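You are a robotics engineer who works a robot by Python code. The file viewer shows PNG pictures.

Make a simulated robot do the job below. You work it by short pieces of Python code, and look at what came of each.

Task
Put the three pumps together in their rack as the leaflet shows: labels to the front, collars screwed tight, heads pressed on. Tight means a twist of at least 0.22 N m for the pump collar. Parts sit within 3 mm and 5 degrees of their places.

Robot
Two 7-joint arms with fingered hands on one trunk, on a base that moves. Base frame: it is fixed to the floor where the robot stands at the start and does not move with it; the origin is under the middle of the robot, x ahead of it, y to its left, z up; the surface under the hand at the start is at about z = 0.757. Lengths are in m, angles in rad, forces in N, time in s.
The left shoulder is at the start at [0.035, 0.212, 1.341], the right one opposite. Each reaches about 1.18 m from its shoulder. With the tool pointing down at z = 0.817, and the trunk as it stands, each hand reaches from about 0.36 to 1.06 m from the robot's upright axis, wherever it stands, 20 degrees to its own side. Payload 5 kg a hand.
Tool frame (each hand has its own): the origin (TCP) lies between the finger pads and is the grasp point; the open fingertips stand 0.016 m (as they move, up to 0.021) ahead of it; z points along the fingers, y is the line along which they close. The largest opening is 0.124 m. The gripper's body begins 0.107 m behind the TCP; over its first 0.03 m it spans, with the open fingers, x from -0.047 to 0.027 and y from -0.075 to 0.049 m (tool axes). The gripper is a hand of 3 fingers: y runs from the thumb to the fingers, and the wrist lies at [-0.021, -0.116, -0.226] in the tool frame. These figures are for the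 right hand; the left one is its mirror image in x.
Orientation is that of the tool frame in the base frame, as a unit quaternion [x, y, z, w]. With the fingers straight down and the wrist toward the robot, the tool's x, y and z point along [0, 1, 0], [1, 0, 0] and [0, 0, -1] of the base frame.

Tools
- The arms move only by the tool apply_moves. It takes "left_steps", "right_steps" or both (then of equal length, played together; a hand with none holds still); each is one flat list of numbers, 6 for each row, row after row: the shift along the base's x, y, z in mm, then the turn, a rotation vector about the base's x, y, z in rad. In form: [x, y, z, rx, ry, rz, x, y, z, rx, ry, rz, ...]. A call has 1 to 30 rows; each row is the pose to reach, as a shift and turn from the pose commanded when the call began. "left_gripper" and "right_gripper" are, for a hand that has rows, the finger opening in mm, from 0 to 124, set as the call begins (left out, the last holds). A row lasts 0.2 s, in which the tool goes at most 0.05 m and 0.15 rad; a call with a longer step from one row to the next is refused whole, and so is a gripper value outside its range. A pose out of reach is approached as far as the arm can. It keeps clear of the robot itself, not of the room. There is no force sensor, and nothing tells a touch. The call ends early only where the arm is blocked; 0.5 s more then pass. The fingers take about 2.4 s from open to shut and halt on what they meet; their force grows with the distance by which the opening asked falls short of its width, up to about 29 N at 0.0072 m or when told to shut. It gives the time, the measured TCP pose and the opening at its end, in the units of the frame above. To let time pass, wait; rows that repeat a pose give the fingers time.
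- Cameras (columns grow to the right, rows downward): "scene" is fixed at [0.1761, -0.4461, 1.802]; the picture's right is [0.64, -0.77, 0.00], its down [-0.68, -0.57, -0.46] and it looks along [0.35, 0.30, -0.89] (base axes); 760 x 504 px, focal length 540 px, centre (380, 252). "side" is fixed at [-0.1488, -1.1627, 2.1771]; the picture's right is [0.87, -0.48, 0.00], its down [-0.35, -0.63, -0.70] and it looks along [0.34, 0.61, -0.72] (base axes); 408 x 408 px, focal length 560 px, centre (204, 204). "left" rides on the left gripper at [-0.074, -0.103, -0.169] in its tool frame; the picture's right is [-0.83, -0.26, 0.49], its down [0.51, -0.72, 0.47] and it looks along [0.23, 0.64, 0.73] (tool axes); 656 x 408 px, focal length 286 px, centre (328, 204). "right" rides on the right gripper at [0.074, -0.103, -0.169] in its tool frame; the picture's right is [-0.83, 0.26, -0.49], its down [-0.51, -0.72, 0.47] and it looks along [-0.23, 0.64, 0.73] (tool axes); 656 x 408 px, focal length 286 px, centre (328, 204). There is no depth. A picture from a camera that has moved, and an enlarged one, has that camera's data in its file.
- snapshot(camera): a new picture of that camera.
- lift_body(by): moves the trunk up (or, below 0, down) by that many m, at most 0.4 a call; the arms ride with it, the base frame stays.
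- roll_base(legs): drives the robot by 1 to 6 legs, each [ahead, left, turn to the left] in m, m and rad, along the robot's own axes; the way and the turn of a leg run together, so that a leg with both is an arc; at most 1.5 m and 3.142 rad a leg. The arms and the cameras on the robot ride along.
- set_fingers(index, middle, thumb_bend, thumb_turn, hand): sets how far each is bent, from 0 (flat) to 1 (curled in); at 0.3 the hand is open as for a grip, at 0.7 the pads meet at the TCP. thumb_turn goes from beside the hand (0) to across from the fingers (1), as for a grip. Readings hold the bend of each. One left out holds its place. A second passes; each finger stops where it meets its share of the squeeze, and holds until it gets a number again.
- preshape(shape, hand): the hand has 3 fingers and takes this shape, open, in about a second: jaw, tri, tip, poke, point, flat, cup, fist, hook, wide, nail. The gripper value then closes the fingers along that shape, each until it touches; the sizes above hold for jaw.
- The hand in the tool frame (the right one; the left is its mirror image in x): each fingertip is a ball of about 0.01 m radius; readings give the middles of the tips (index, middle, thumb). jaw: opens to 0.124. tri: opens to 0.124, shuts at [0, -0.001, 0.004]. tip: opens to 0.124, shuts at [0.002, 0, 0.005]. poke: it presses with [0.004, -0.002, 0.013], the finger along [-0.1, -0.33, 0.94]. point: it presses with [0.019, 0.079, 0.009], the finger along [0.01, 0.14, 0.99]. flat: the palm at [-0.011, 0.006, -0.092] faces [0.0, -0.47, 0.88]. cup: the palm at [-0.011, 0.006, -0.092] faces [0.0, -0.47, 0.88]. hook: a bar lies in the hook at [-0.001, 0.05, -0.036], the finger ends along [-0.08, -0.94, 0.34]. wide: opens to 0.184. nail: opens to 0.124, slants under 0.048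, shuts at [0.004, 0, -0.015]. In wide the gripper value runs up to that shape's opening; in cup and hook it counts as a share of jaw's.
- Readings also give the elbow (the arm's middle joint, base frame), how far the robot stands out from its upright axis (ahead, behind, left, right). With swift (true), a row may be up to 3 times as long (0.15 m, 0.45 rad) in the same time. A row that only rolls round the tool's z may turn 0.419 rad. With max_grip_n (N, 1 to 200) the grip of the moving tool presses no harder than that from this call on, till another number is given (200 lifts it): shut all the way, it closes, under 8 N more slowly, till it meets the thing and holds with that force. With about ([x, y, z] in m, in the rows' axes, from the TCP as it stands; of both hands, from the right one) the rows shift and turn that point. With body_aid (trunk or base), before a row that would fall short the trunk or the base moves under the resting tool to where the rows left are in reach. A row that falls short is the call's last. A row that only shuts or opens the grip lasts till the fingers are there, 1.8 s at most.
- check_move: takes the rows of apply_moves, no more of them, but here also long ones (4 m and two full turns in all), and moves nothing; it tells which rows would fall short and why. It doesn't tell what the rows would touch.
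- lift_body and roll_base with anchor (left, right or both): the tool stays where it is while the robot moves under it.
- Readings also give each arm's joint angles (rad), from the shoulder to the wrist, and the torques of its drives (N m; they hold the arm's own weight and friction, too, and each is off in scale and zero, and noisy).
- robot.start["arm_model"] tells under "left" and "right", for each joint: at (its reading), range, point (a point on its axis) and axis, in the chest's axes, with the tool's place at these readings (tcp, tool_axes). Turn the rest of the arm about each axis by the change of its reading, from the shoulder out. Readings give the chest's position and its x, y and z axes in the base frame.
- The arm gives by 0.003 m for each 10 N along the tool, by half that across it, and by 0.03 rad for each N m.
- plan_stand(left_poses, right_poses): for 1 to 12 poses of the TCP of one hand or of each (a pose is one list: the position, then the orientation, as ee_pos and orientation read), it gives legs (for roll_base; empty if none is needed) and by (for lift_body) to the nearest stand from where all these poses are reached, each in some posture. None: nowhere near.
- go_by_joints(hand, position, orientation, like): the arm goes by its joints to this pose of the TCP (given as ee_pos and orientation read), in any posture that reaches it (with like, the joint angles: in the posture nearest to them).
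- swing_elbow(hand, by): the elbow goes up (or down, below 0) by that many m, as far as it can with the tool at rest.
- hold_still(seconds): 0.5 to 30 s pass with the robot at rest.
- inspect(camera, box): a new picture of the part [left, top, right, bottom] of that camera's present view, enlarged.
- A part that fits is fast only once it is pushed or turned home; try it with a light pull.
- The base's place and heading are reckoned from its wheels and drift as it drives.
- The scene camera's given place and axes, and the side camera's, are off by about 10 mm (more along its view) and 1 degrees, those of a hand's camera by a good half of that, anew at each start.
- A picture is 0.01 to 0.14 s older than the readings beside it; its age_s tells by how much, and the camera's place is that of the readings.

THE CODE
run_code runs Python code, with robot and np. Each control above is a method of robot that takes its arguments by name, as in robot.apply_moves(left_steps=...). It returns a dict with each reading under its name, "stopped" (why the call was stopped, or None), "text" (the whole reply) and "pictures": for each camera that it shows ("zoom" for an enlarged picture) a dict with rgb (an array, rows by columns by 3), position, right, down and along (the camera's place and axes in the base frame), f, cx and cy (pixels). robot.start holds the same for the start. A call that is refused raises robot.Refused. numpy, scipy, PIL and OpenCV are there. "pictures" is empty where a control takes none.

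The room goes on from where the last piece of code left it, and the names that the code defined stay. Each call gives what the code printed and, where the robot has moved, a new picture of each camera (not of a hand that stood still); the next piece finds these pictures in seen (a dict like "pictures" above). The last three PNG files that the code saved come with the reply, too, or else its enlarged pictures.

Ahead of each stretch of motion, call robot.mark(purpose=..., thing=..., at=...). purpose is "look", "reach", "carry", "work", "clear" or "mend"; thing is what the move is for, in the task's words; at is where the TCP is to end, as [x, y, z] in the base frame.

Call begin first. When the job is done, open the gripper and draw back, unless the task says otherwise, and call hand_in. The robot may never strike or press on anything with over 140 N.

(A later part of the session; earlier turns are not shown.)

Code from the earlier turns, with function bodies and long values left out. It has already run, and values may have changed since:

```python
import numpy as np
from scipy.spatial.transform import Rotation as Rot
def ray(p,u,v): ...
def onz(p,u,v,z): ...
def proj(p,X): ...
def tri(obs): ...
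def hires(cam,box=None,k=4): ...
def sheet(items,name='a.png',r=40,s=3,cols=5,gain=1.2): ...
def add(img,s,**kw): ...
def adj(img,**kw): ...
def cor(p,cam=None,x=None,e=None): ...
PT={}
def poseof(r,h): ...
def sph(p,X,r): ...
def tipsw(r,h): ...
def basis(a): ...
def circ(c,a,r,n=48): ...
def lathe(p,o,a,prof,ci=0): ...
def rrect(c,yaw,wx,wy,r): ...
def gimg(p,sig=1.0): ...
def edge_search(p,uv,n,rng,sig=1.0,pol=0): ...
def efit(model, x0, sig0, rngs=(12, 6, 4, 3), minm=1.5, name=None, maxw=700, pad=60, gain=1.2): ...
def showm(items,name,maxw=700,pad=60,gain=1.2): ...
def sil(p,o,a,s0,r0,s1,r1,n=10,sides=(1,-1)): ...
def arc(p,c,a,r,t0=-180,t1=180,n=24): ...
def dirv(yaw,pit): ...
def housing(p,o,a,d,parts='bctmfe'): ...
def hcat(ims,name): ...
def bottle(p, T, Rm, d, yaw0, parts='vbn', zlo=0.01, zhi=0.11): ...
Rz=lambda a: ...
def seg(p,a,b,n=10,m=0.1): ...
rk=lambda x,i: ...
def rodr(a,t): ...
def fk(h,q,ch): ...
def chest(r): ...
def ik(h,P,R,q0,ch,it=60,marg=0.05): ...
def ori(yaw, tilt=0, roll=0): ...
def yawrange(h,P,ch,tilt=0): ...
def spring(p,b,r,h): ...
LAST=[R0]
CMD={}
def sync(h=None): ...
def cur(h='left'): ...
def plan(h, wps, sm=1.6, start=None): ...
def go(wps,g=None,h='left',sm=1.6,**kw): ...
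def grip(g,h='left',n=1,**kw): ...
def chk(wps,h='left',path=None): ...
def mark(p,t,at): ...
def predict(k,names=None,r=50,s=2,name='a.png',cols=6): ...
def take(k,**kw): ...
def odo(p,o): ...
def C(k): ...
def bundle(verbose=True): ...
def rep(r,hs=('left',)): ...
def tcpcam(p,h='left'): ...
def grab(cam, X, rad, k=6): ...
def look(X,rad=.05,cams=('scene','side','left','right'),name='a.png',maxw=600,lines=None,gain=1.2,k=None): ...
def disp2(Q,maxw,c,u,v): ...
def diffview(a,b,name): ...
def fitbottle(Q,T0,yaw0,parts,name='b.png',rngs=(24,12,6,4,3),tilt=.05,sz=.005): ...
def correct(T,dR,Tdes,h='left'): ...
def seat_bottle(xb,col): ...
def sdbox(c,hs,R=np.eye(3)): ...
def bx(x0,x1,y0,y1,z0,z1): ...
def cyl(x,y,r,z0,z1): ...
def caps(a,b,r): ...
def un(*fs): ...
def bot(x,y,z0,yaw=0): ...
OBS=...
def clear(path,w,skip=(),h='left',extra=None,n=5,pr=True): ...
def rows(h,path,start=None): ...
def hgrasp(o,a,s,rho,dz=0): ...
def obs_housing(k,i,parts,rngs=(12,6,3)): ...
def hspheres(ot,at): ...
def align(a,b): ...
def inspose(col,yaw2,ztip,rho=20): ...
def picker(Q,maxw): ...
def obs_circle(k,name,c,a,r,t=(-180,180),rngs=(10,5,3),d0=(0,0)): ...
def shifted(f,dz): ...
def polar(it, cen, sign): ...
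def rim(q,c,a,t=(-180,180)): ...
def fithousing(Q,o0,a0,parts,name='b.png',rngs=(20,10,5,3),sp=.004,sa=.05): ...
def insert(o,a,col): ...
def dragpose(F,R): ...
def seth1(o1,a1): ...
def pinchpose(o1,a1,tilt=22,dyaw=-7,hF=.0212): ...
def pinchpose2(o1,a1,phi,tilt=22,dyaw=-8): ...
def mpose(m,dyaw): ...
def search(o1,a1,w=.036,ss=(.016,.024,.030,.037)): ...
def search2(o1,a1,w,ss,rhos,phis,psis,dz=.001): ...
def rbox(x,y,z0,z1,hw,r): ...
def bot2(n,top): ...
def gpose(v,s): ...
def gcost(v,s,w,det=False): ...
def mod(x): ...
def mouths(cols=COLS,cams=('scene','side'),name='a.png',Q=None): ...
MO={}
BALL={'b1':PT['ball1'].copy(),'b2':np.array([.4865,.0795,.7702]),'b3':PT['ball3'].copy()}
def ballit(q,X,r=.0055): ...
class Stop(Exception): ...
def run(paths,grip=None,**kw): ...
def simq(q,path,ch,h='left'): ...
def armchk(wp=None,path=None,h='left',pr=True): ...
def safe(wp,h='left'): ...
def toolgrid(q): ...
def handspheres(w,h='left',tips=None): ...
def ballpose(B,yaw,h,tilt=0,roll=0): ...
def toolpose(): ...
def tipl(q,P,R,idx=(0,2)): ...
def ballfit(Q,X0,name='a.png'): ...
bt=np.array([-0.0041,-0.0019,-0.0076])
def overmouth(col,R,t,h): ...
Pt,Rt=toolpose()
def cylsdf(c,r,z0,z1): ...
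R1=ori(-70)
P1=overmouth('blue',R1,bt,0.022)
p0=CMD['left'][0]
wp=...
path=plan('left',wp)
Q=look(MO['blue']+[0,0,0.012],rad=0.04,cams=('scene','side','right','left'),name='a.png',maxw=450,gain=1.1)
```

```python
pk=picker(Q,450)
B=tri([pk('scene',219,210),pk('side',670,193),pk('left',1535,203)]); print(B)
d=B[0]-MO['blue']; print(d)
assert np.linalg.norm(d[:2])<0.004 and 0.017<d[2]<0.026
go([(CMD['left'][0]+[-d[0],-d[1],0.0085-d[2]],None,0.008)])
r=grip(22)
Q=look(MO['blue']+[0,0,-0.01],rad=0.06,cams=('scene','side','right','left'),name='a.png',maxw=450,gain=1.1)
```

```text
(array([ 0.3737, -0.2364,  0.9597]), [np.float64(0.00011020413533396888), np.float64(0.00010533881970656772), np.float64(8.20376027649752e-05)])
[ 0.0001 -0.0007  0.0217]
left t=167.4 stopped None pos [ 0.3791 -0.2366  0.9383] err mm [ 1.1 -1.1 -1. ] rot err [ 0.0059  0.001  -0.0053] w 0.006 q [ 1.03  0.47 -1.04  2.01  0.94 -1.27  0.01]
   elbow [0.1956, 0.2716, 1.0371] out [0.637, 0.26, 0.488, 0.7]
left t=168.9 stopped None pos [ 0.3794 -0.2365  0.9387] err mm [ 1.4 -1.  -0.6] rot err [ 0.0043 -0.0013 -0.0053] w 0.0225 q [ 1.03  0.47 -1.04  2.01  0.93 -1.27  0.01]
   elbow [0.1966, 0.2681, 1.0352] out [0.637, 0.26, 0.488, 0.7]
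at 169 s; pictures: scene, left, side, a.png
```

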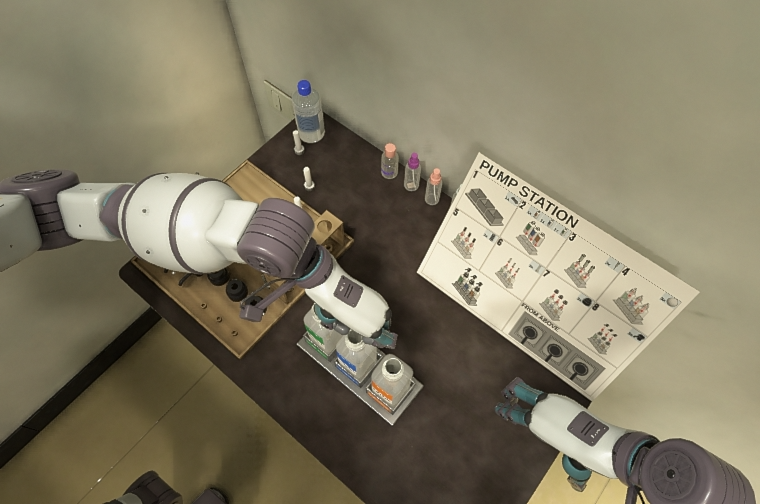

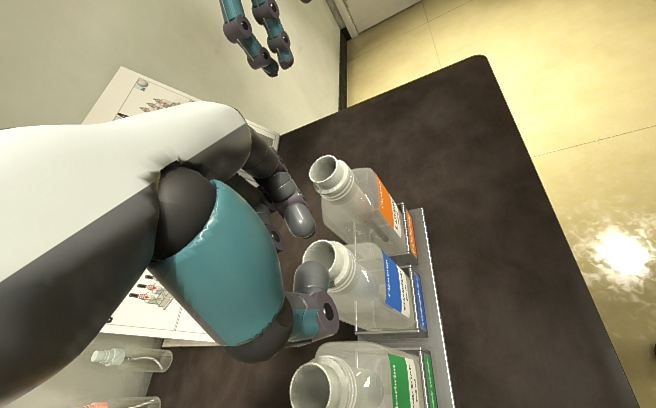

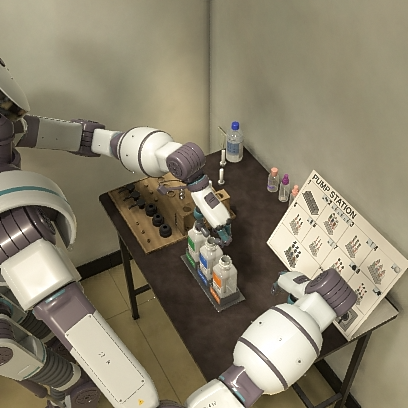

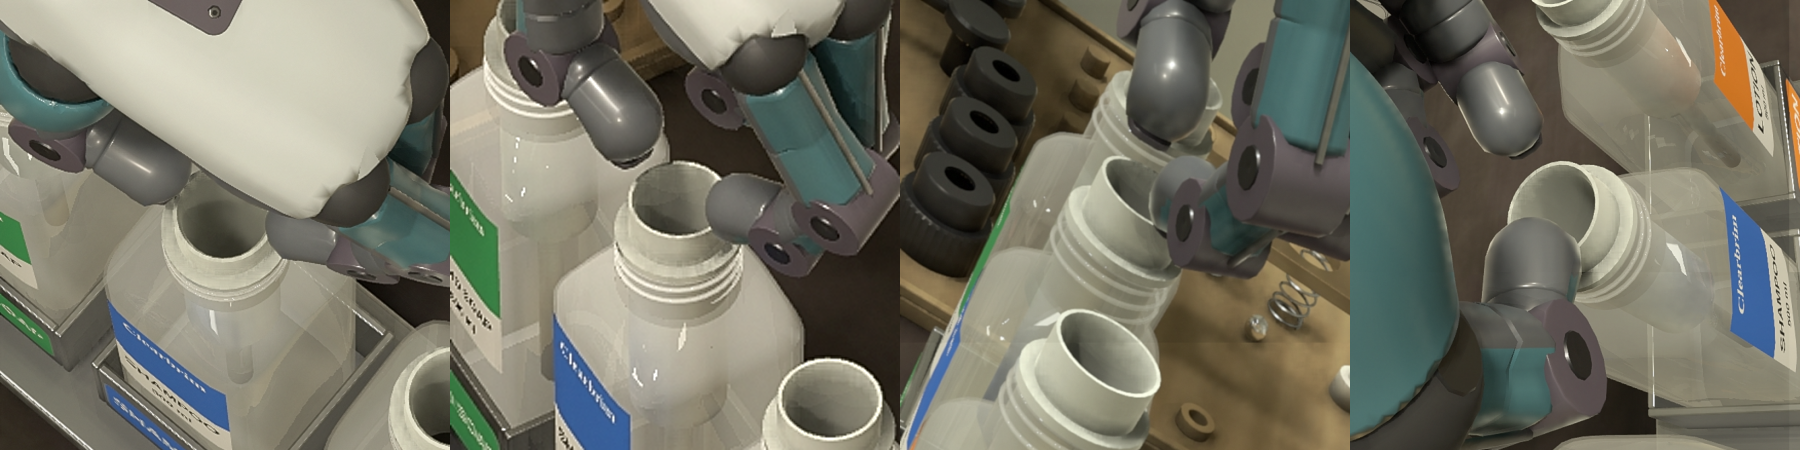

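```python
np.set_printoptions(precision=4,suppress=True,linewidth=150)
hs=handspheres(0.022)
print(type(hs)); 
if isinstance(hs,tuple): print(np.c_[hs[0],hs[1]])
else: print(hs)
BALL['b2']=np.array([0.4879,0.081,0.7701])
res=[]
for yaw in range(-130,41,5):
  for roll in range(-30,31,10):
    for tilt in (-8,0,8):
        P,R=ballpose(BALL['b2'],yaw,0.0,tilt,roll)
        m=[]
        for w in (0.006,0.020):
            o=clear([(P,R),(P+[0,0,0.02],R),(P+[0,0,0.04],R)],w,skip=('table','tray'),pr=False)
            m.append(o)
        res.append((yaw,roll,tilt,m))
print(res[0])
```

```text
<class 'numpy.ndarray'>
[[-0.0048  0.0205 -0.014   0.0105]
 [-0.0048  0.0256 -0.0152  0.0106]
 [-0.0049  0.0307 -0.0165  0.0107]
 [-0.005   0.0359 -0.0177  0.0109]
 [-0.005   0.041  -0.019   0.011 ]
 [-0.0057  0.0428 -0.0267  0.0115]
 [-0.0065  0.0445 -0.0345  0.012 ]
 [-0.0073  0.0462 -0.0423  0.0125]
 [-0.008   0.048  -0.05    0.013 ]
 [-0.0103  0.0452 -0.0622  0.013 ]
 [-0.0125  0.0425 -0.0745  0.013 ]
 [-0.0147  0.0398 -0.0867  0.013 ]
 [-0.017   0.037  -0.099   0.013 ]
 [ 0.013  -0.005  -0.056   0.01  ]
 [ 0.0132 -0.0013 -0.0515  0.0103]
 [ 0.0135  0.0025 -0.047   0.0105]
 [ 0.0138  0.0063 -0.0425  0.0107]
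 [ 0.014   0.01   -0.038   0.011 ]
 [ 0.0143  0.018  -0.0403  0.0115]
 [ 0.0145  0.026  -0.0425  0.012 ]
 [ 0.0147  0.034  -0.0447  0.0125]
 [ 0.015   0.042  -0.047   0.013 ]
 [ 0.0143  0.0422 -0.061   0.0132]
 [ 0.0135  0.0423 -0.075   0.0135]
 [ 0.0127  0.0425 -0.089   0.0138]
 [ 0.012   0.0427 -0.103   0.014 ]
 [-0.0033 -0.0208 -0.0155  0.0115]
 [-0.0032 -0.0271 -0.0171  0.0119]
 [-0.0032 -0.0334 -0.0187  0.0123]
 [-0.0031 -0.0397 -0.0204  0.0126]
 [-0.003  -0.046  -0.022   0.013 ]
 [-0.003  -0.049  -0.0325  0.0134]
 [-0.003  -0.052  -0.043   0.0138]
 [-0.003  -0.055  -0.0535  0.0141]
 [-0.003  -0.058  -0.064   0.0145]
 [-0.0043 -0.0548 -0.0717  0.0159]
 [-0.0055 -0.0515 -0.0795  0.0173]
 [-0.0067 -0.0483 -0.0872  0.0186]
 [-0.008  -0.045  -0.095   0.02  ]
 [-0.0097 -0.0419 -0.1025  0.0195]
 [-0.0115 -0.0387 -0.11    0.019 ]
 [-0.0132 -0.0356 -0.1175  0.0185]
 [-0.015  -0.0325 -0.125   0.018 ]
 [-0.014   0.025  -0.11    0.018 ]
 [-0.014   0.     -0.125   0.018 ]
 [-0.014  -0.025  -0.143   0.018 ]
 [-0.014  -0.05   -0.162   0.018 ]
 [ 0.002   0.025  -0.11    0.018 ]
 [ 0.002   0.     -0.125   0.018 ]
 [ 0.002  -0.025  -0.143   0.018 ]
 [ 0.002  -0.05   -0.162   0.018 ]
 [ 0.02    0.025  -0.11    0.018 ]
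 [ 0.02    0.     -0.125   0.018 ]
 [ 0.02   -0.025  -0.143   0.018 ]
 [ 0.02   -0.05   -0.162   0.018 ]
 [ 0.018  -0.075  -0.19    0.05  ]
 [ 0.021  -0.116  -0.226   0.062 ]
 [-0.074  -0.103  -0.169   0.026 ]
 [-0.055  -0.1    -0.185   0.015 ]]
(-130, -30, -8, [[(np.float64(-0.01684083534032728), 'p3', (np.int64(0), np.int64(36))), (np.float64(-0.012027369597229809), 'stand', (np.int64(1), np.int64(25))), (np.float64(-0.0016354089887661571), 's1', (np.int64(0), np.int64(30))), (np.float64(0.03367418120580351), 's2', (np.int64(0), np.int64(26))), (np.float64(0.03841979195974137), 'rim', (np.int64(0), np.int64(31))), (np.float64(0.054333637804275275), 'p2', (np.int64(0), np.int64(35))), (np.float64(0.06406486352623572), 's3', (np.int64(0), np.int64(8))), (np.float64(0.07172399477665727), 'rings', (np.int64(0), np.int64(26))), (np.float64(0.08317493049059993), 'water', (np.int64(0), np.int64(56))), (np.float64(0.09204363987254344), 'violet', (np.int64(0), np.int64(56))), (np.float64(0.10557411939658728), 'wall', (np.int64(0), np.int64(56))), (np.float64(0.10634011388204927), 'c2', (np.int64(0), np.int64(4))), (np.float64(0.11058550406344421), 'c3', (np.int64(0), np.int64(8))), (np.float64(0.11514706927110757), 'purple', (np.int64(0), np.int64(56))), (np.float64(0.11769411620624655), 'c1', (np.int64(0), np.int64(4))), (np.float64(0.12539121647435233), 'p1', (np.int64(0), np.int64(56))), (np.float64(0.14021035291879846), 'rack', (np.int64(0), np.int64(23))), (np.float64(0.15251860882860196), 'green', (np.int64(0), np.int64(25))), (np.float64(0.15710761389804367), 'salmon', (np.int64(0), np.int64(56))), (np.float64(0.15874777235236115), 'hd3', (np.int64(0), np.int64(4))), (np.float64(0.17580987705669585), 'h_green', (np.int64(2), np.int64(25))), (np.float64(0.1841539097011507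), 'hd2', (np.int64(0), np.int64(0))), (np.float64(0.2038516662979959), 'mint', (np.int64(0), np.int64(56))), (np.float64(0.20928778245218677), 'leaflet', (np.int64(0), np.int64(56))), (np.float64(0.21315019573972555), 'hd1', (np.int64(0), np.int64(0))), (np.float64(0.21976277570158564), 'blue', (np.int64(0), np.int64(25))), (np.float64(0.24128916611644174), 'h_blue', (np.int64(2), np.int64(25))), (np.float64(0.29247810967015997), 'orange', (np.int64(0), np.int64(25))), (np.float64(0.3120534639107072), 'h_orange', (np.int64(2), np.int64(25)))], [(np.float64(-0.01646057433752563), 'p3', (np.int64(0), np.int64(36))), (np.float64(-0.012027369597229809), 'stand', (np.int64(1), np.int64(25))), (np.float64(-0.002153359785635486), 's1', (np.int64(0), np.int64(29))), (np.float64(0.03410346469189715), 's2', (np.int64(0), np.int64(26))), (np.float64(0.035727590739923314), 'rim', (np.int64(0), np.int64(31))), (np.float64(0.05153249847127707), 'p2', (np.int64(0), np.int64(34))), (np.float64(0.06093010318063069), 's3', (np.int64(0), np.int64(8))), (np.float64(0.07157678719522156), 'rings', (np.int64(0), np.int64(26))), (np.float64(0.08317493049059993), 'water', (np.int64(0), np.int64(56))), (np.float64(0.09204363987254344), 'violet', (np.int64(0), np.int64(56))), (np.float64(0.10251146001442872), 'c2', (np.int64(0), np.int64(4))), (np.float64(0.10557411939658728), 'wall', (np.int64(0), np.int64(56))), (np.float64(0.10722614383296647), 'c3', (np.int64(0), np.int64(8))), (np.float64(0.11514706927110757), 'purple', (np.int64(0), np.int64(56))), (np.float64(0.11592326243044086), 'c1', (np.int64(0), np.int64(4))), (np.float64(0.12539121647435233), 'p1', (np.int64(0), np.int64(56))), (np.float64(0.14021035291879846), 'rack', (np.int64(0), np.int64(23))), (np.float64(0.15251860882860196), 'green',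 (np.int64(0), np.int64(25))), (np.float64(0.15710761389804367), 'salmon', (np.int64(0), np.int64(56))), (np.float64(0.1578843402158533), 'hd3', (np.int64(0), np.int64(4))), (np.float64(0.17580987705669585), 'h_green', (np.int64(2), np.int64(25))), (np.float64(0.18373581196964212), 'hd2', (np.int64(0), np.int64(0))), (np.float64(0.2038516662979959), 'mint', (np.int64(0), np.int64(56))), (np.float64(0.20928778245218677), 'leaflet', (np.int64(0), np.int64(56))), (np.float64(0.2137749857891441), 'hd1', (np.int64(0), np.int64(0))), (np.float64(0.21976277570158564), 'blue', (np.int64(0), np.int64(25))), (np.float64(0.24128916611644174), 'h_blue', (np.int64(2), np.int64(25))), (np.float64(0.29247810967015997), 'orange', (np.int64(0), np.int64(25))), (np.float64(0.3120534639107072), 'h_orange', (np.int64(2), np.int64(25)))]])
at 169 s; pictures: none, as the robot has not moved
```

```python
def mn(o): return min(x[0][0] for x in o)
res.sort(key=lambda t:-mn(t[3]))
for t in res[:14]:
    print(t[:3],'%.1f'%(1e3*mn(t[3])),[(b,round(1e3*a,1),int(c[1])) for a,b,c in t[3][1][:4]])
print('tilt0')
for t in [t for t in res if t[2]==0][:14]:
    print(t[:3],'%.1f'%(1e3*mn(t[3])),[(b,round(1e3*a,1),int(c[1])) for a,b,c in t[3][1][:4]])
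```

```text
(-30, 30, 8) 3.9 [('s2', np.float64(3.9), 30), ('stand', np.float64(4.4), 43), ('p3', np.float64(12.2), 21), ('s1', np.float64(22.2), 17)]
(-25, 20, 8) 3.0 [('p3', np.float64(3.0), 21), ('s2', np.float64(5.0), 30), ('s1', np.float64(15.1), 17), ('stand', np.float64(17.7), 43)]
(-25, 30, 8) 2.9 [('stand', np.float64(2.9), 43), ('s2', np.float64(7.9), 29), ('p3', np.float64(9.4), 21), ('s1', np.float64(21.8), 17)]
(-20, 30, 8) 1.8 [('stand', np.float64(1.8), 43), ('p3', np.float64(6.7), 21), ('s2', np.float64(11.5), 29), ('s1', np.float64(21.5), 17)]
(-20, 20, 8) 1.2 [('p3', np.float64(1.2), 21), ('s2', np.float64(8.7), 29), ('s1', np.float64(14.7), 17), ('stand', np.float64(17.1), 43)]
(-30, 20, 0) 1.0 [('s2', np.float64(1.0), 30), ('p3', np.float64(1.8), 21), ('stand', np.float64(11.8), 43), ('s1', np.float64(17.3), 17)]
(-30, 20, 8) 0.9 [('s2', np.float64(0.9), 30), ('p3', np.float64(5.2), 21), ('s1', np.float64(15.6), 17), ('stand', np.float64(18.0), 12)]
(-15, 30, 8) 0.6 [('stand', np.float64(0.6), 44), ('p3', np.float64(4.3), 21), ('s2', np.float64(15.0), 29), ('s3', np.float64(20.8), 38)]
(-30, 20, -8) 0.1 [('p3', np.float64(0.1), 21), ('s2', np.float64(1.4), 30), ('stand', np.float64(5.2), 43), ('s1', np.float64(19.6), 17)]
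(-15, 20, 8) -0.0 [('p3', np.float64(-0.0), 21), ('s2', np.float64(12.3), 29), ('stand', np.float64(14.0), 57), ('s1', np.float64(14.3), 17)]
(-35, 30, 8) -0.2 [('s2', np.float64(-0.2), 30), ('stand', np.float64(5.9), 12), ('p3', np.float64(15.2), 21), ('s1', np.float64(22.5), 17)]
(-35, 30, 0) -0.6 [('stand', np.float64(-0.6), 12), ('s2', np.float64(-0.0), 30), ('p3', np.float64(13.2), 21), ('s1', np.float64(24.4), 17)]
(-5, 20, 8) -0.7 [('p3', np.float64(-0.7), 21), ('stand', np.float64(-0.3), 57), ('s1', np.float64(12.6), 18), ('s2', np.float64(18.7), 28)]
(-10, 20, 8) -0.7 [('p3', np.float64(-0.7), 21), ('stand', np.float64(6.9), 57), ('s1', np.float64(13.7), 18), ('s2', np.float64(15.7), 28)]
tilt0
(-30, 20, 0) 1.0 [('s2', np.float64(1.0), 30), ('p3', np.float64(1.8), 21), ('stand', np.float64(11.8), 43), ('s1', np.float64(17.3), 17)]
(-35, 30, 0) -0.6 [('stand', np.float64(-0.6), 12), ('s2', np.float64(-0.0), 30), ('p3', np.float64(13.2), 21), ('s1', np.float64(24.4), 17)]
(-30, 30, 0) -1.0 [('stand', np.float64(-1.0), 43), ('s2', np.float64(4.0), 30), ('p3', np.float64(9.6), 21), ('s1', np.float64(23.7), 17)]
(-25, 20, 0) -1.4 [('p3', np.float64(-1.4), 21), ('s2', np.float64(4.9), 30), ('stand', np.float64(11.9), 43), ('s1', np.float64(16.4), 17)]
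(-25, 30, 0) -1.5 [('stand', np.float64(-1.5), 43), ('p3', np.float64(6.0), 21), ('s2', np.float64(7.9), 30), ('s1', np.float64(22.9), 17)]
(-20, 30, 0) -1.5 [('stand', np.float64(-1.5), 43), ('p3', np.float64(2.5), 21), ('s2', np.float64(11.6), 29), ('s1', np.float64(22.1), 17)]
(-80, 0, 0) -1.8 [('s1', np.float64(-1.4), 29), ('s2', np.float64(-0.0), 31), ('p3', np.float64(16.5), 18), ('stand', np.float64(22.3), 8)]
(-75, -10, 0) -2.4 [('s1', np.float64(-0.9), 28), ('s2', np.float64(-0.6), 30), ('p3', np.float64(8.7), 19), ('stand', np.float64(24.9), 8)]
(-15, 30, 0) -2.9 [('stand', np.float64(-2.9), 44), ('p3', np.float64(-0.7), 21), ('s2', np.float64(15.1), 29), ('s1', np.float64(21.2), 17)]
(-35, 20, 0) -3.0 [('s2', np.float64(-3.0), 30), ('p3', np.float64(5.2), 21), ('stand', np.float64(12.1), 12), ('s1', np.float64(18.3), 17)]
(-70, -20, 0) -3.6 [('p3', np.float64(-2.6), 24), ('s2', np.float64(-1.5), 30), ('s1', np.float64(-0.6), 28), ('stand', np.float64(29.4), 8)]
(-40, 30, 0) -4.0 [('s2', np.float64(-4.0), 30), ('stand', np.float64(0.0), 12), ('p3', np.float64(16.9), 21), ('s1', np.float64(23.6), 26)]
(-20, 20, 0) -4.1 [('p3', np.float64(-4.1), 21), ('s2', np.float64(8.8), 30), ('stand', np.float64(12.4), 43), ('s1', np.float64(15.4), 17)]
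(-70, -10, 0) -4.5 [('s2', np.float64(-4.5), 30), ('s1', np.float64(1.9), 28), ('p3', np.float64(6.1), 19), ('stand', np.float64(26.5), 8)]
at 169 s; pictures: none, as the robot has not moved
```

```python
res=[]
for yaw in range(-175,-129,3):
  for roll in (-10,-5,0,5,10):
    for tilt in (0,):
        P,R=ballpose(BALL['b2'],yaw,0.0,tilt,roll)
        m=[clear([(P,R),(P+[0,0,0.02],R),(P+[0,0,0.04],R)],w,skip=('table','tray'),pr=False) for w in (0.006,0.022)]
        res.append((yaw,roll,tilt,m))
res.sort(key=lambda t:-mn(t[3]))
for t in res[:10]:
    print(t[:3],'%.1f'%(1e3*mn(t[3])),[(b,round(float(1e3*a),1),int(c[1])) for a,b,c in t[3][1][:4]])
yaw,roll,tilt=res[0][:3]
P,R=ballpose(BALL['b2'],yaw,0.016,tilt,roll)
p0=CMD['left'][0]
wp=[(p0+[0.0,0,0.025],None,0.02),(np.array([0.44,-0.08,0.98]),ori(-100),0.03),(P+[0,0,0.12],R,0.03),(P,R,0.02)]
armchk(wp)
```

```text
(-157, 10, 0) 3.2 [('s1', 4.0, 28), ('p3', 4.3, 30), ('s2', 22.3, 10), ('rim', 29.7, 30)]
(-154, 5, 0) 3.0 [('s1', 3.5, 28), ('p3', 5.1, 30), ('s2', 27.8, 0), ('rim', 30.1, 30)]
(-151, 0, 0) 2.8 [('s1', 3.1, 28), ('p3', 4.2, 36), ('s2', 29.7, 0), ('rim', 30.4, 30)]
(-157, 5, 0) 2.7 [('p3', 2.7, 31), ('s1', 5.3, 28), ('s2', 26.7, 0), ('rim', 29.1, 30)]
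(-160, 10, 0) 1.9 [('p3', 1.9, 30), ('s1', 5.7, 28), ('s2', 20.3, 10), ('rim', 28.7, 30)]
(-154, 0, 0) 1.4 [('p3', 1.6, 35), ('s1', 4.9, 28), ('s2', 28.6, 0), ('rim', 29.4, 30)]
(-151, 5, 0) 1.4 [('s1', 1.8, 28), ('p3', 7.5, 30), ('s2', 28.8, 0), ('rim', 31.2, 30)]
(-148, 0, 0) 1.1 [('s1', 1.4, 28), ('p3', 6.9, 36), ('s2', 30.7, 0), ('stand', 30.9, 22)]
(-154, 10, 0) 1.1 [('s1', 2.2, 28), ('p3', 6.7, 30), ('s2', 24.3, 10), ('rim', 30.7, 30)]
(-145, -5, 0) 0.7 [('s1', 0.9, 28), ('p3', 3.0, 36), ('stand', 22.9, 51), ('rim', 31.8, 30)]
arm: ok True elbow ymax 0.362 end [0.2  0.33 1.08] forearm [('water', 87), ('p2', 111)] q [ 1.12  0.61 -1.07  1.24  1.62 -1.71 -2.28]
at 169 s; pictures: none, as the robot has not moved
```

```python
P,R=ballpose(BALL['b2'],-152,0.05,0,2)
wp=[(p0+[0.0,0,0.025],None,0.02),(np.array([0.43,-0.09,0.98]),ori(-105),0.04),(P+[-0.005,-0.01,0.085],R,0.04),(P,R,0.025)]
safe(wp)
path=plan('left',wp); o=clear(path,0.022)
assert o[0][0]>0.002
mark('reach','ball (on the tray)',P-[0,0,0.051])
go(wp)
Q=look(BALL['b2']+[0.01,0.01,0.03],rad=0.07,cams=('scene','side','right'),name='a.png',maxw=600,gain=1.1)
```

```text
arm: ok True elbow ymax 0.352 end [0.21 0.33 1.1 ] forearm [('water', 109), ('p3', 143)] q [ 1.18  0.6  -1.1   1.27  1.63 -1.76 -2.07]
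clear: p3 6mm(row16,s30), s1 9mm(row16,s27), blue 11mm(row0,s0), h_blue 13mm(row0,s26), green 22mm(row0,s30)
left t=172.7 stopped None pos [0.4918 0.0773 0.8106] err mm [ 2.  -0.1 -0.1] rot err [-0.     -0.0001 -0.0029] w 0.0226 q [ 1.17  0.6  -1.08  1.26  1.61 -1.77 -2.08]
   elbow [0.2108, 0.3257, 1.0981] out [0.823, 0.26, 0.549, 0.7]
at 173 s; pictures: scene, left, side, a.png
```

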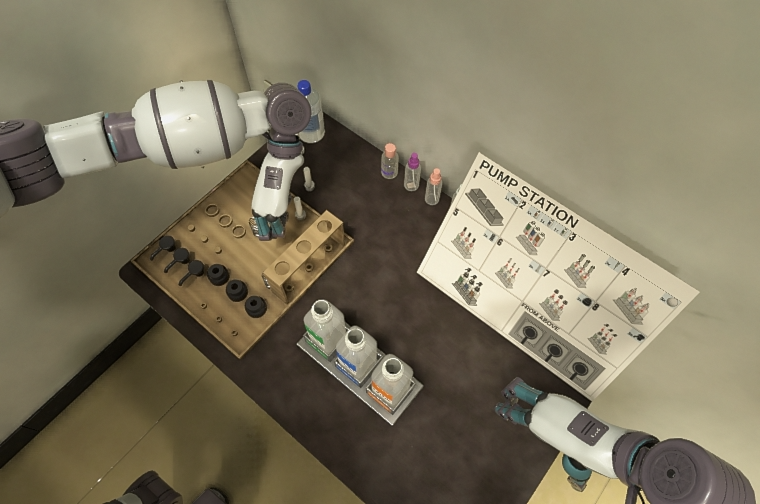

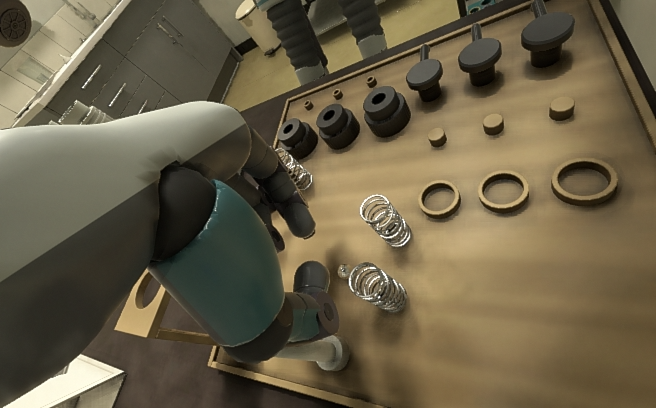

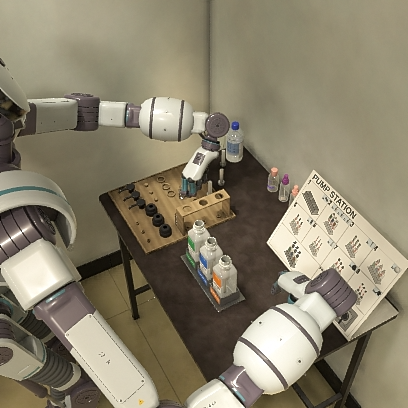

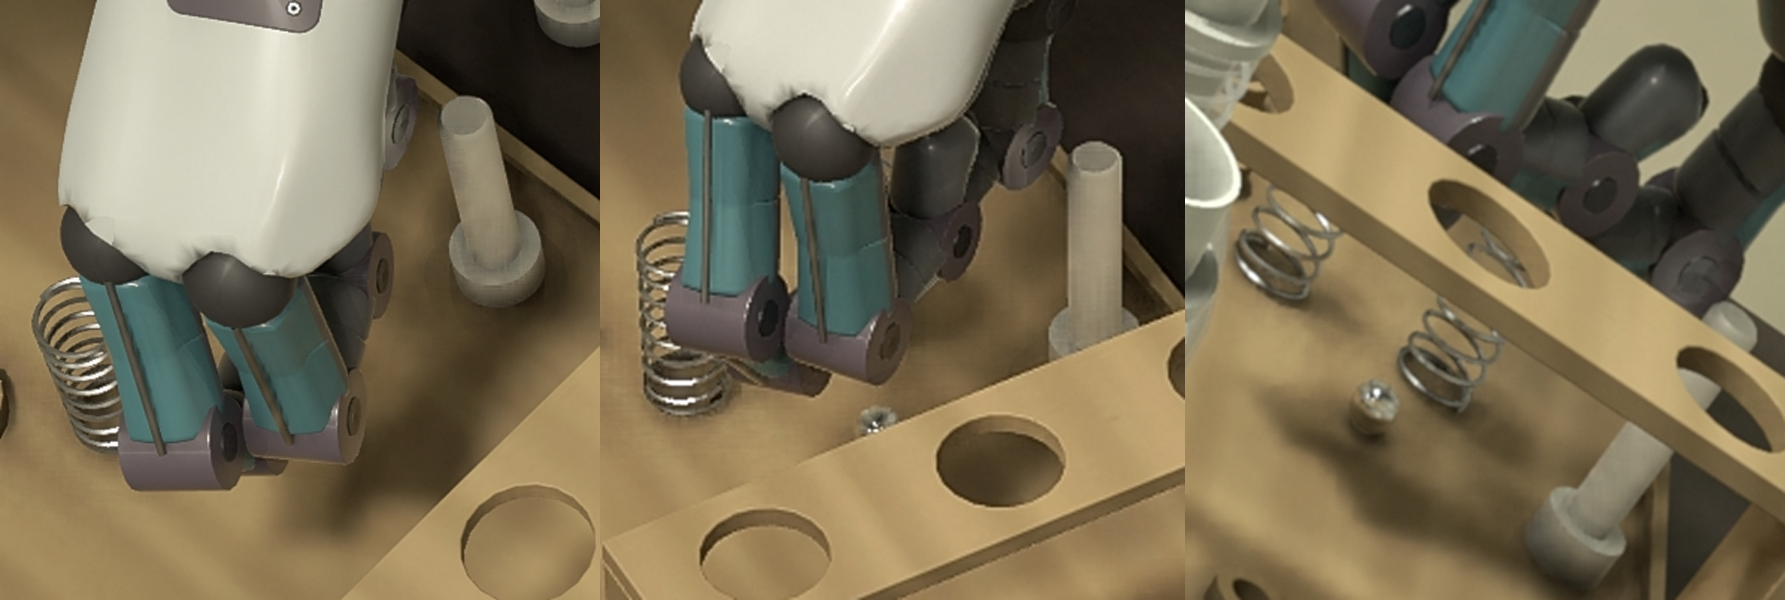

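```python
pk=picker(Q,600)
p3=tri([pk('scene',465,116),pk('side',1096,160),pk('right',1734,322)]); print('p3',p3)
ob=[pk('right',1374,408),pk('side',877,428)]
Qa=look(BALL['b2'],rad=0.03,cams=('left',),name='a.png',maxw=700,gain=1.1)
Qb=look(np.array([0.385,0.016,0.79]),rad=0.045,cams=('left','scene','side','right'),name='b.png',maxw=450,gain=1.1)
```

```text
p3 (array([0.5473, 0.0795, 0.8329]), [np.float64(0.00014561604027855466), np.float64(0.00019565769722232142), np.float64(0.00030181034817639425)])
at 173 s; pictures: a.png, b.png
```

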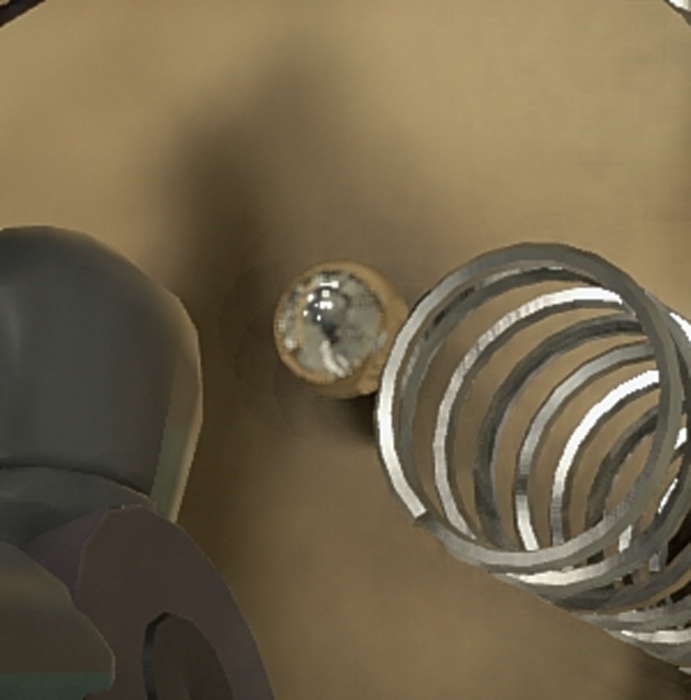

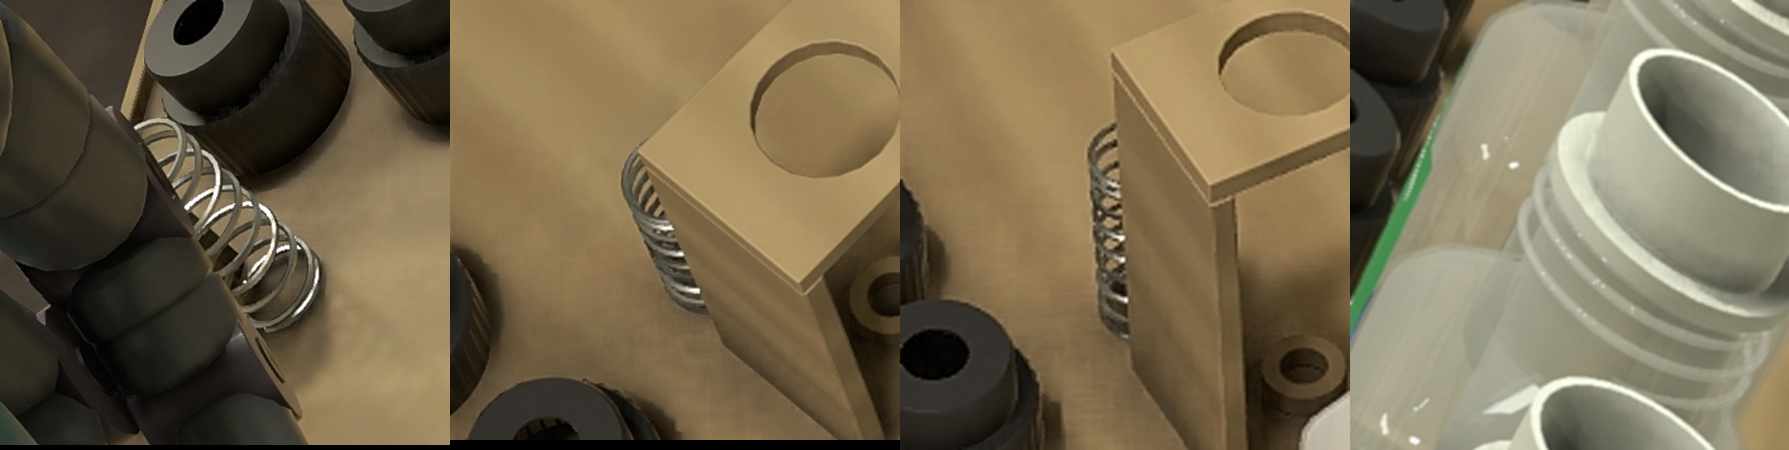

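```python
pa=picker(Qa,700); pb=picker(Qb,450)
o1=pa('left',342,330)
print(tri(ob+[o1])); print(onz(*o1,0.7701), onz(*ob[0],0.7701))
print('s3 bottom',onz(*pb('left',280,285),0.765),'top',onz(*pb('left',152,150),0.8135), onz(*pb('scene',657,177),0.8135),onz(*pb('side',1122,148),0.8135))
PT['p3']=p3[0]
Pt,Rt=toolpose(); print(Pt,CMD['left'][0], Rot.from_matrix(Rt@CMD['left'][1].T).as_rotvec())
OBS['p3']=(lambda f,g:(lambda X:np.minimum(f(X),g(X))))(cylsdf(PT['p3'],0.0062,0.764,0.833),cylsdf(PT['p3'],0.012,0.764,0.777))
Pg,Rg=ballpose(BALL['b2'],-152,0.0,0,2)
clear([(Pg,Rg),(Pg+[0,0,0.02],Rg),(Pg+[0,0,0.04],Rg)],0.022,skip=('table','tray'));
```

```text
(array([0.4873, 0.0806, 0.7701]), [np.float64(0.0014121575708582218), np.float64(0.0008948643677321091), np.float64(0.0010425100185264423)])
[0.4862 0.0804 0.7701] [0.4878 0.0782 0.7701]
s3 bottom [0.3843 0.012  0.765 ] top [0.3837 0.0161 0.8135] [0.3843 0.0149 0.8135] [0.384  0.0155 0.8135]
[0.4902 0.0772 0.8105] [0.4898 0.0774 0.8107] [-0.0002 -0.0002 -0.0016]
clear: s1 3mm(row0,s28), p3 5mm(row0,s30), s2 29mm(row0,s0), rim 30mm(row0,s30), stand 35mm(row2,s22)
at 173 s; pictures: 897_zoom.png
```

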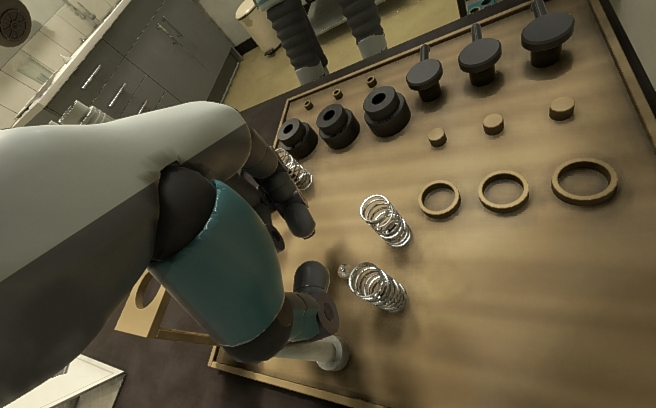

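```python
PT['s3']=np.array([0.384,0.015,0.8135]); OBS['s3']=cylsdf(PT['s3'],0.0112,0.764,0.8145)
BALL['b2']=np.array([0.4872,0.0807,0.7701])
Pg,Rg=ballpose(BALL['b2'],-152.5,-0.0008,0,2)
go([(Pg+[0,0,0.012],Rg,0.02),(Pg,Rg,0.008)])
Q=look(BALL['b2']+[0,0,0.008],rad=0.035,cams=('left','right','side'),name='a.png',maxw=600,gain=1.2)
```

```text
left t=174.2 stopped None pos [0.4905 0.0774 0.7612] err mm [1.4 0.4 1.3] rot err [-0.0017  0.0008 -0.0014] w 0.0228 q [ 1.13  0.56 -1.1   1.17  1.57 -1.73 -2.16]
   elbow [0.2099, 0.3108, 1.0813] out [0.822, 0.26, 0.531, 0.7]
at 174 s; pictures: scene, left, side, a.png
```

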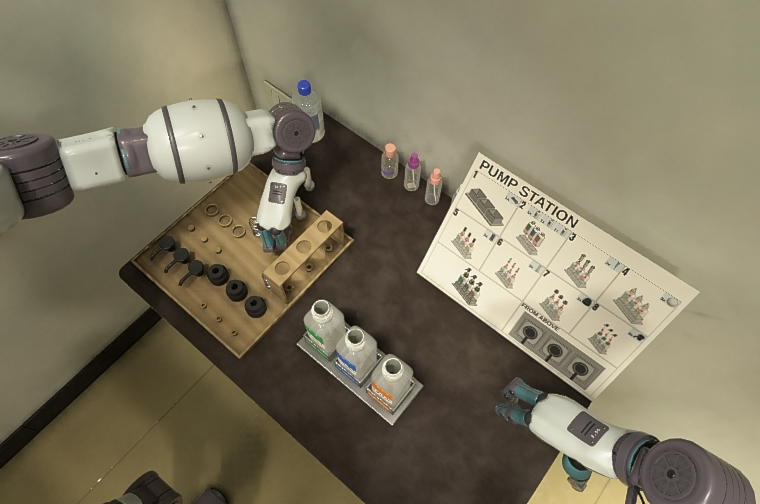

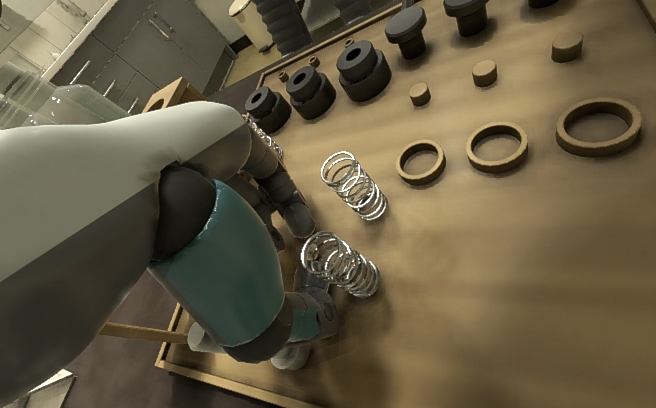

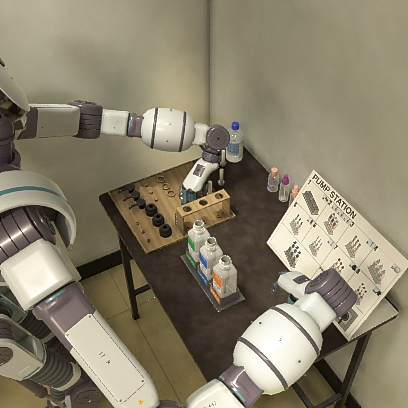

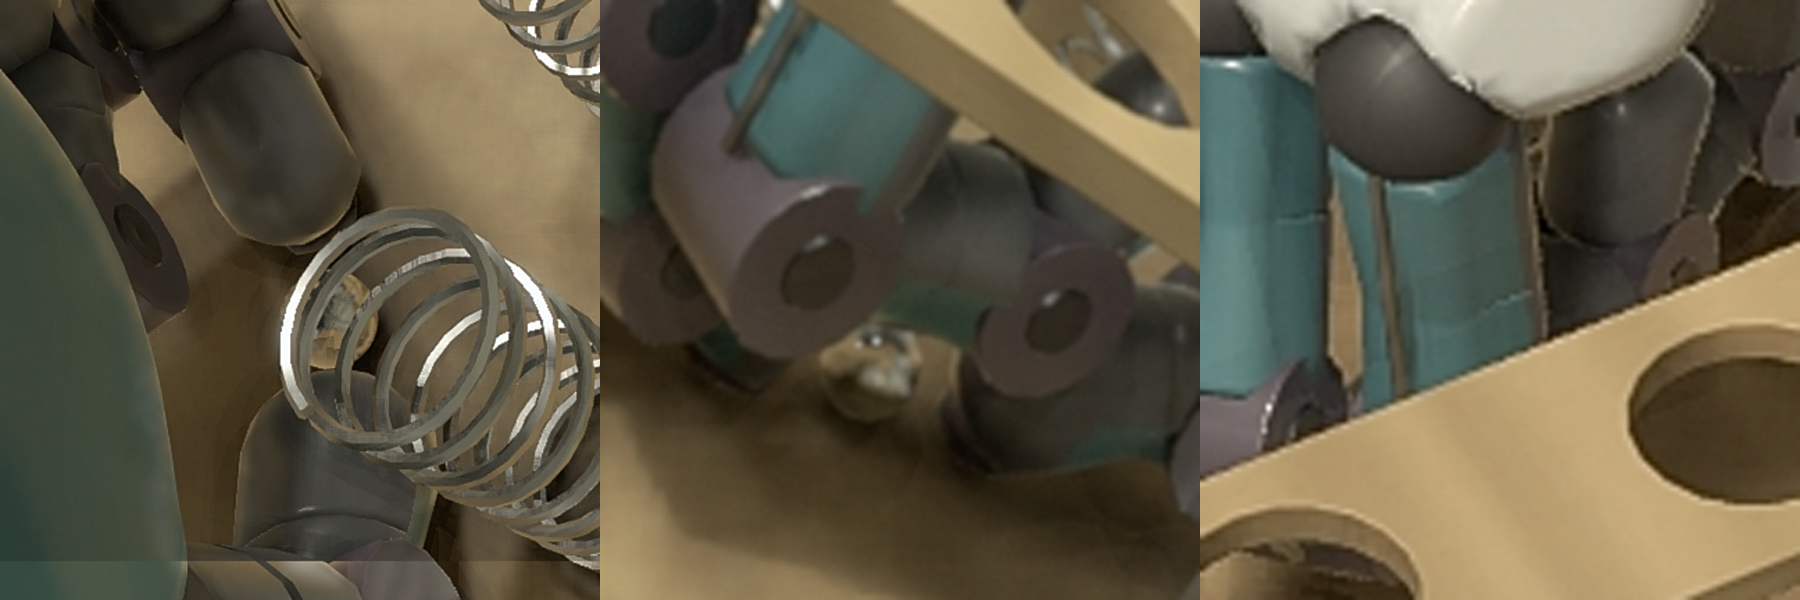

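```python
pk=picker(Q,600)
Pt,Rt=toolpose()
o=pk('left',333,320)
B=onz(*o,0.7701); print(B,Rt.T@(B-Pt),Pt)
B2=tri([o,pk('right',872,370)]); print(B2,Rt.T@(B2[0]-Pt))
t=Rt.T@(B-Pt)
if abs(t[0]+0.004)<0.0013 and abs(t[1])<0.003:
    grip(0,max_grip_n=5)
    print(LAST[0]['left_gripper_width'],LAST[0]['left_fingertips'])
    if LAST[0]['left_gripper_width']>0.004:
        mark('carry','ball (to green bottle housing)',MO['green'])
        go([(CMD['left'][0]+[0,0,0.024],None,0.008)])
Pt,Rt=toolpose()
Q=look(Pt+Rt@bt,rad=0.03,cams=('left','right','side'),name='a.png',maxw=600,gain=1.3)
```

```text
[0.4869 0.0802 0.7701] [-0.0039  0.0008 -0.0098] [0.4896 0.0769 0.7605]
(array([0.4875, 0.0795, 0.7693]), [np.float64(0.0008761951395731019), np.float64(0.000876195139572917)]) [-0.003   0.0007 -0.009 ]
left t=175.7 stopped None pos [0.4903 0.0776 0.761 ] err mm [1.2 0.6 1.1] rot err [ 0.0028  0.0004 -0.003 ] w 0.0064 q [ 1.13  0.56 -1.1   1.17  1.57 -1.73 -2.15]
   elbow [0.213, 0.3057, 1.0802] out [0.822, 0.26, 0.531, 0.7]
0.0064 [[-0.006, 0.0126, -0.0144], [0.013, -0.0039, -0.0617], [-0.0031, -0.0149, -0.0173]]
left t=177.0 stopped None pos [0.49   0.0757 0.7841] err mm [ 0.9 -1.3  0.2] rot err [-0.0021 -0.0036 -0.0003] w 0.0048 q [ 1.16  0.58 -1.11  1.22  1.6  -1.74 -2.12]
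   elbow [0.2136, 0.3153, 1.0891] out [0.822, 0.26, 0.541, 0.7]
at 177 s; pictures: scene, left, side, a.png
```

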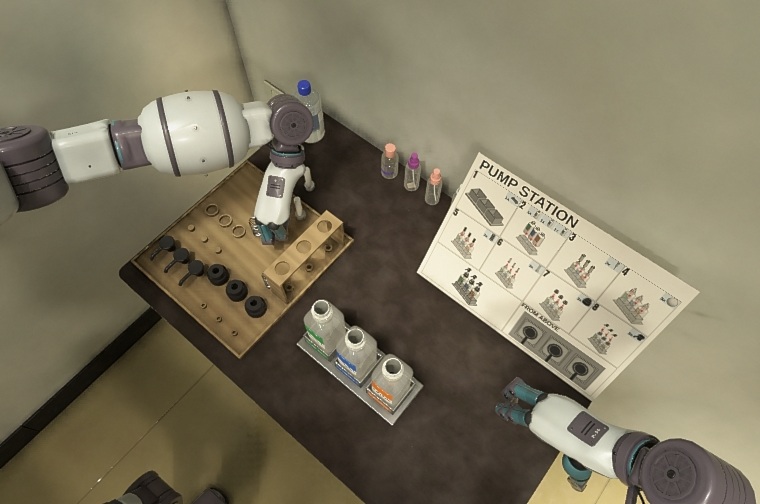

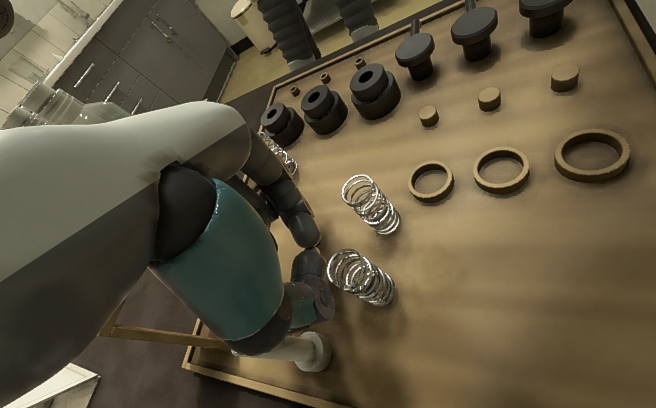

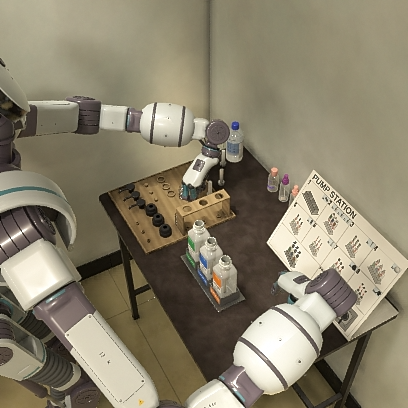

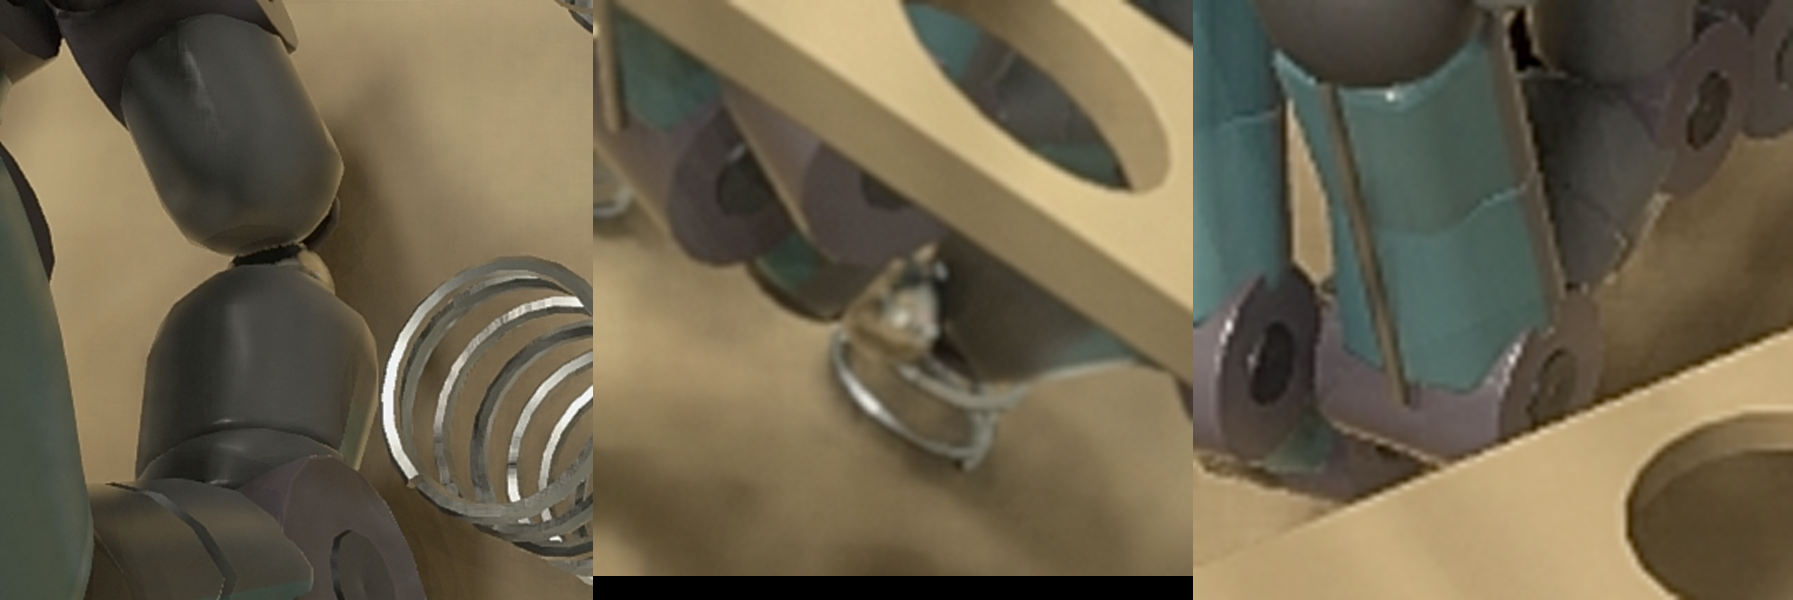

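```python
pk=picker(Q,600)
B2=tri([pk('left',280,297),pk('right',888,312)]); print(B2,Rt.T@(B2[0]-Pt)); print(LAST[0]['left_fingertips'])
R1=ori(-85)
P1=overmouth('green',R1,bt,0.022)
p0=CMD['left'][0]
wp=[(p0+[0.0,0,0.05],None,0.015),(np.array([0.48,0.06,0.91]),ori(-145),0.035),(np.array([0.43,-0.06,0.975]),ori(-110),0.035),(P1+[0.005,0.02,0.018],R1,0.03),(P1,R1,0.02)]
safe(wp)
path=plan('left',wp)
clear(path,0.006); print(len(path))
```

```text
(array([0.4887, 0.0776, 0.7903]), [np.float64(0.00033040146159711505), np.float64(0.0003304014615971351)]) [-0.0017  0.0002 -0.0062]
[[-0.0069, 0.0113, -0.0143], [0.0131, -0.0039, -0.0679], [-0.0025, -0.0145, -0.0172]]
arm: ok True elbow ymax 0.361 end [0.19 0.34 1.08] forearm [('water', 96), ('p2', 121)] q [ 1.08  0.62 -1.02  2.01  1.25 -1.24 -0.34]
clear: s1 3mm(row0,s29), p3 10mm(row0,s32), green 17mm(row16,s0), h_green 18mm(row16,s0), tray 27mm(row0,s0)
17
at 177 s; pictures: scene, side
```

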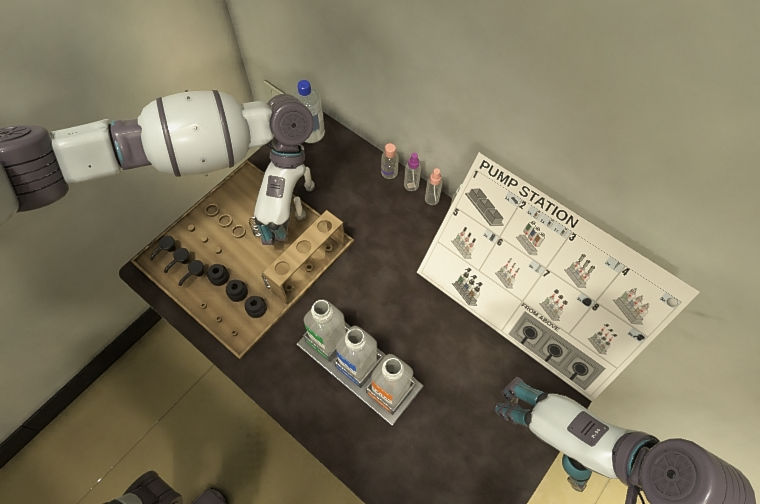

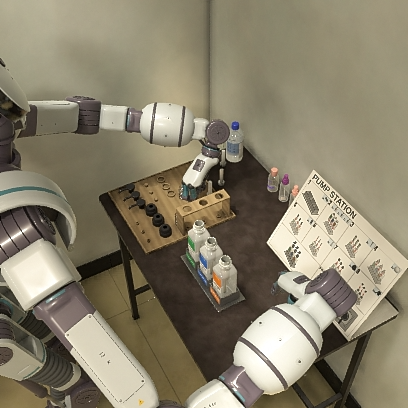

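```python
r=robot.hold_still(seconds=1.5); LAST[0]=r
print(r['left_gripper_width'],r['left_fingertips'])
Qn=look(Pt+Rt@bt,rad=0.03,cams=('left','right','side'),name='a.png',maxw=600,gain=1.3)
```

```text
0.0038 [[-0.0069, 0.0113, -0.0143], [0.0133, -0.0032, -0.0699], [-0.0025, -0.0145, -0.0172]]
at 179 s; pictures: scene, side, a.png
```

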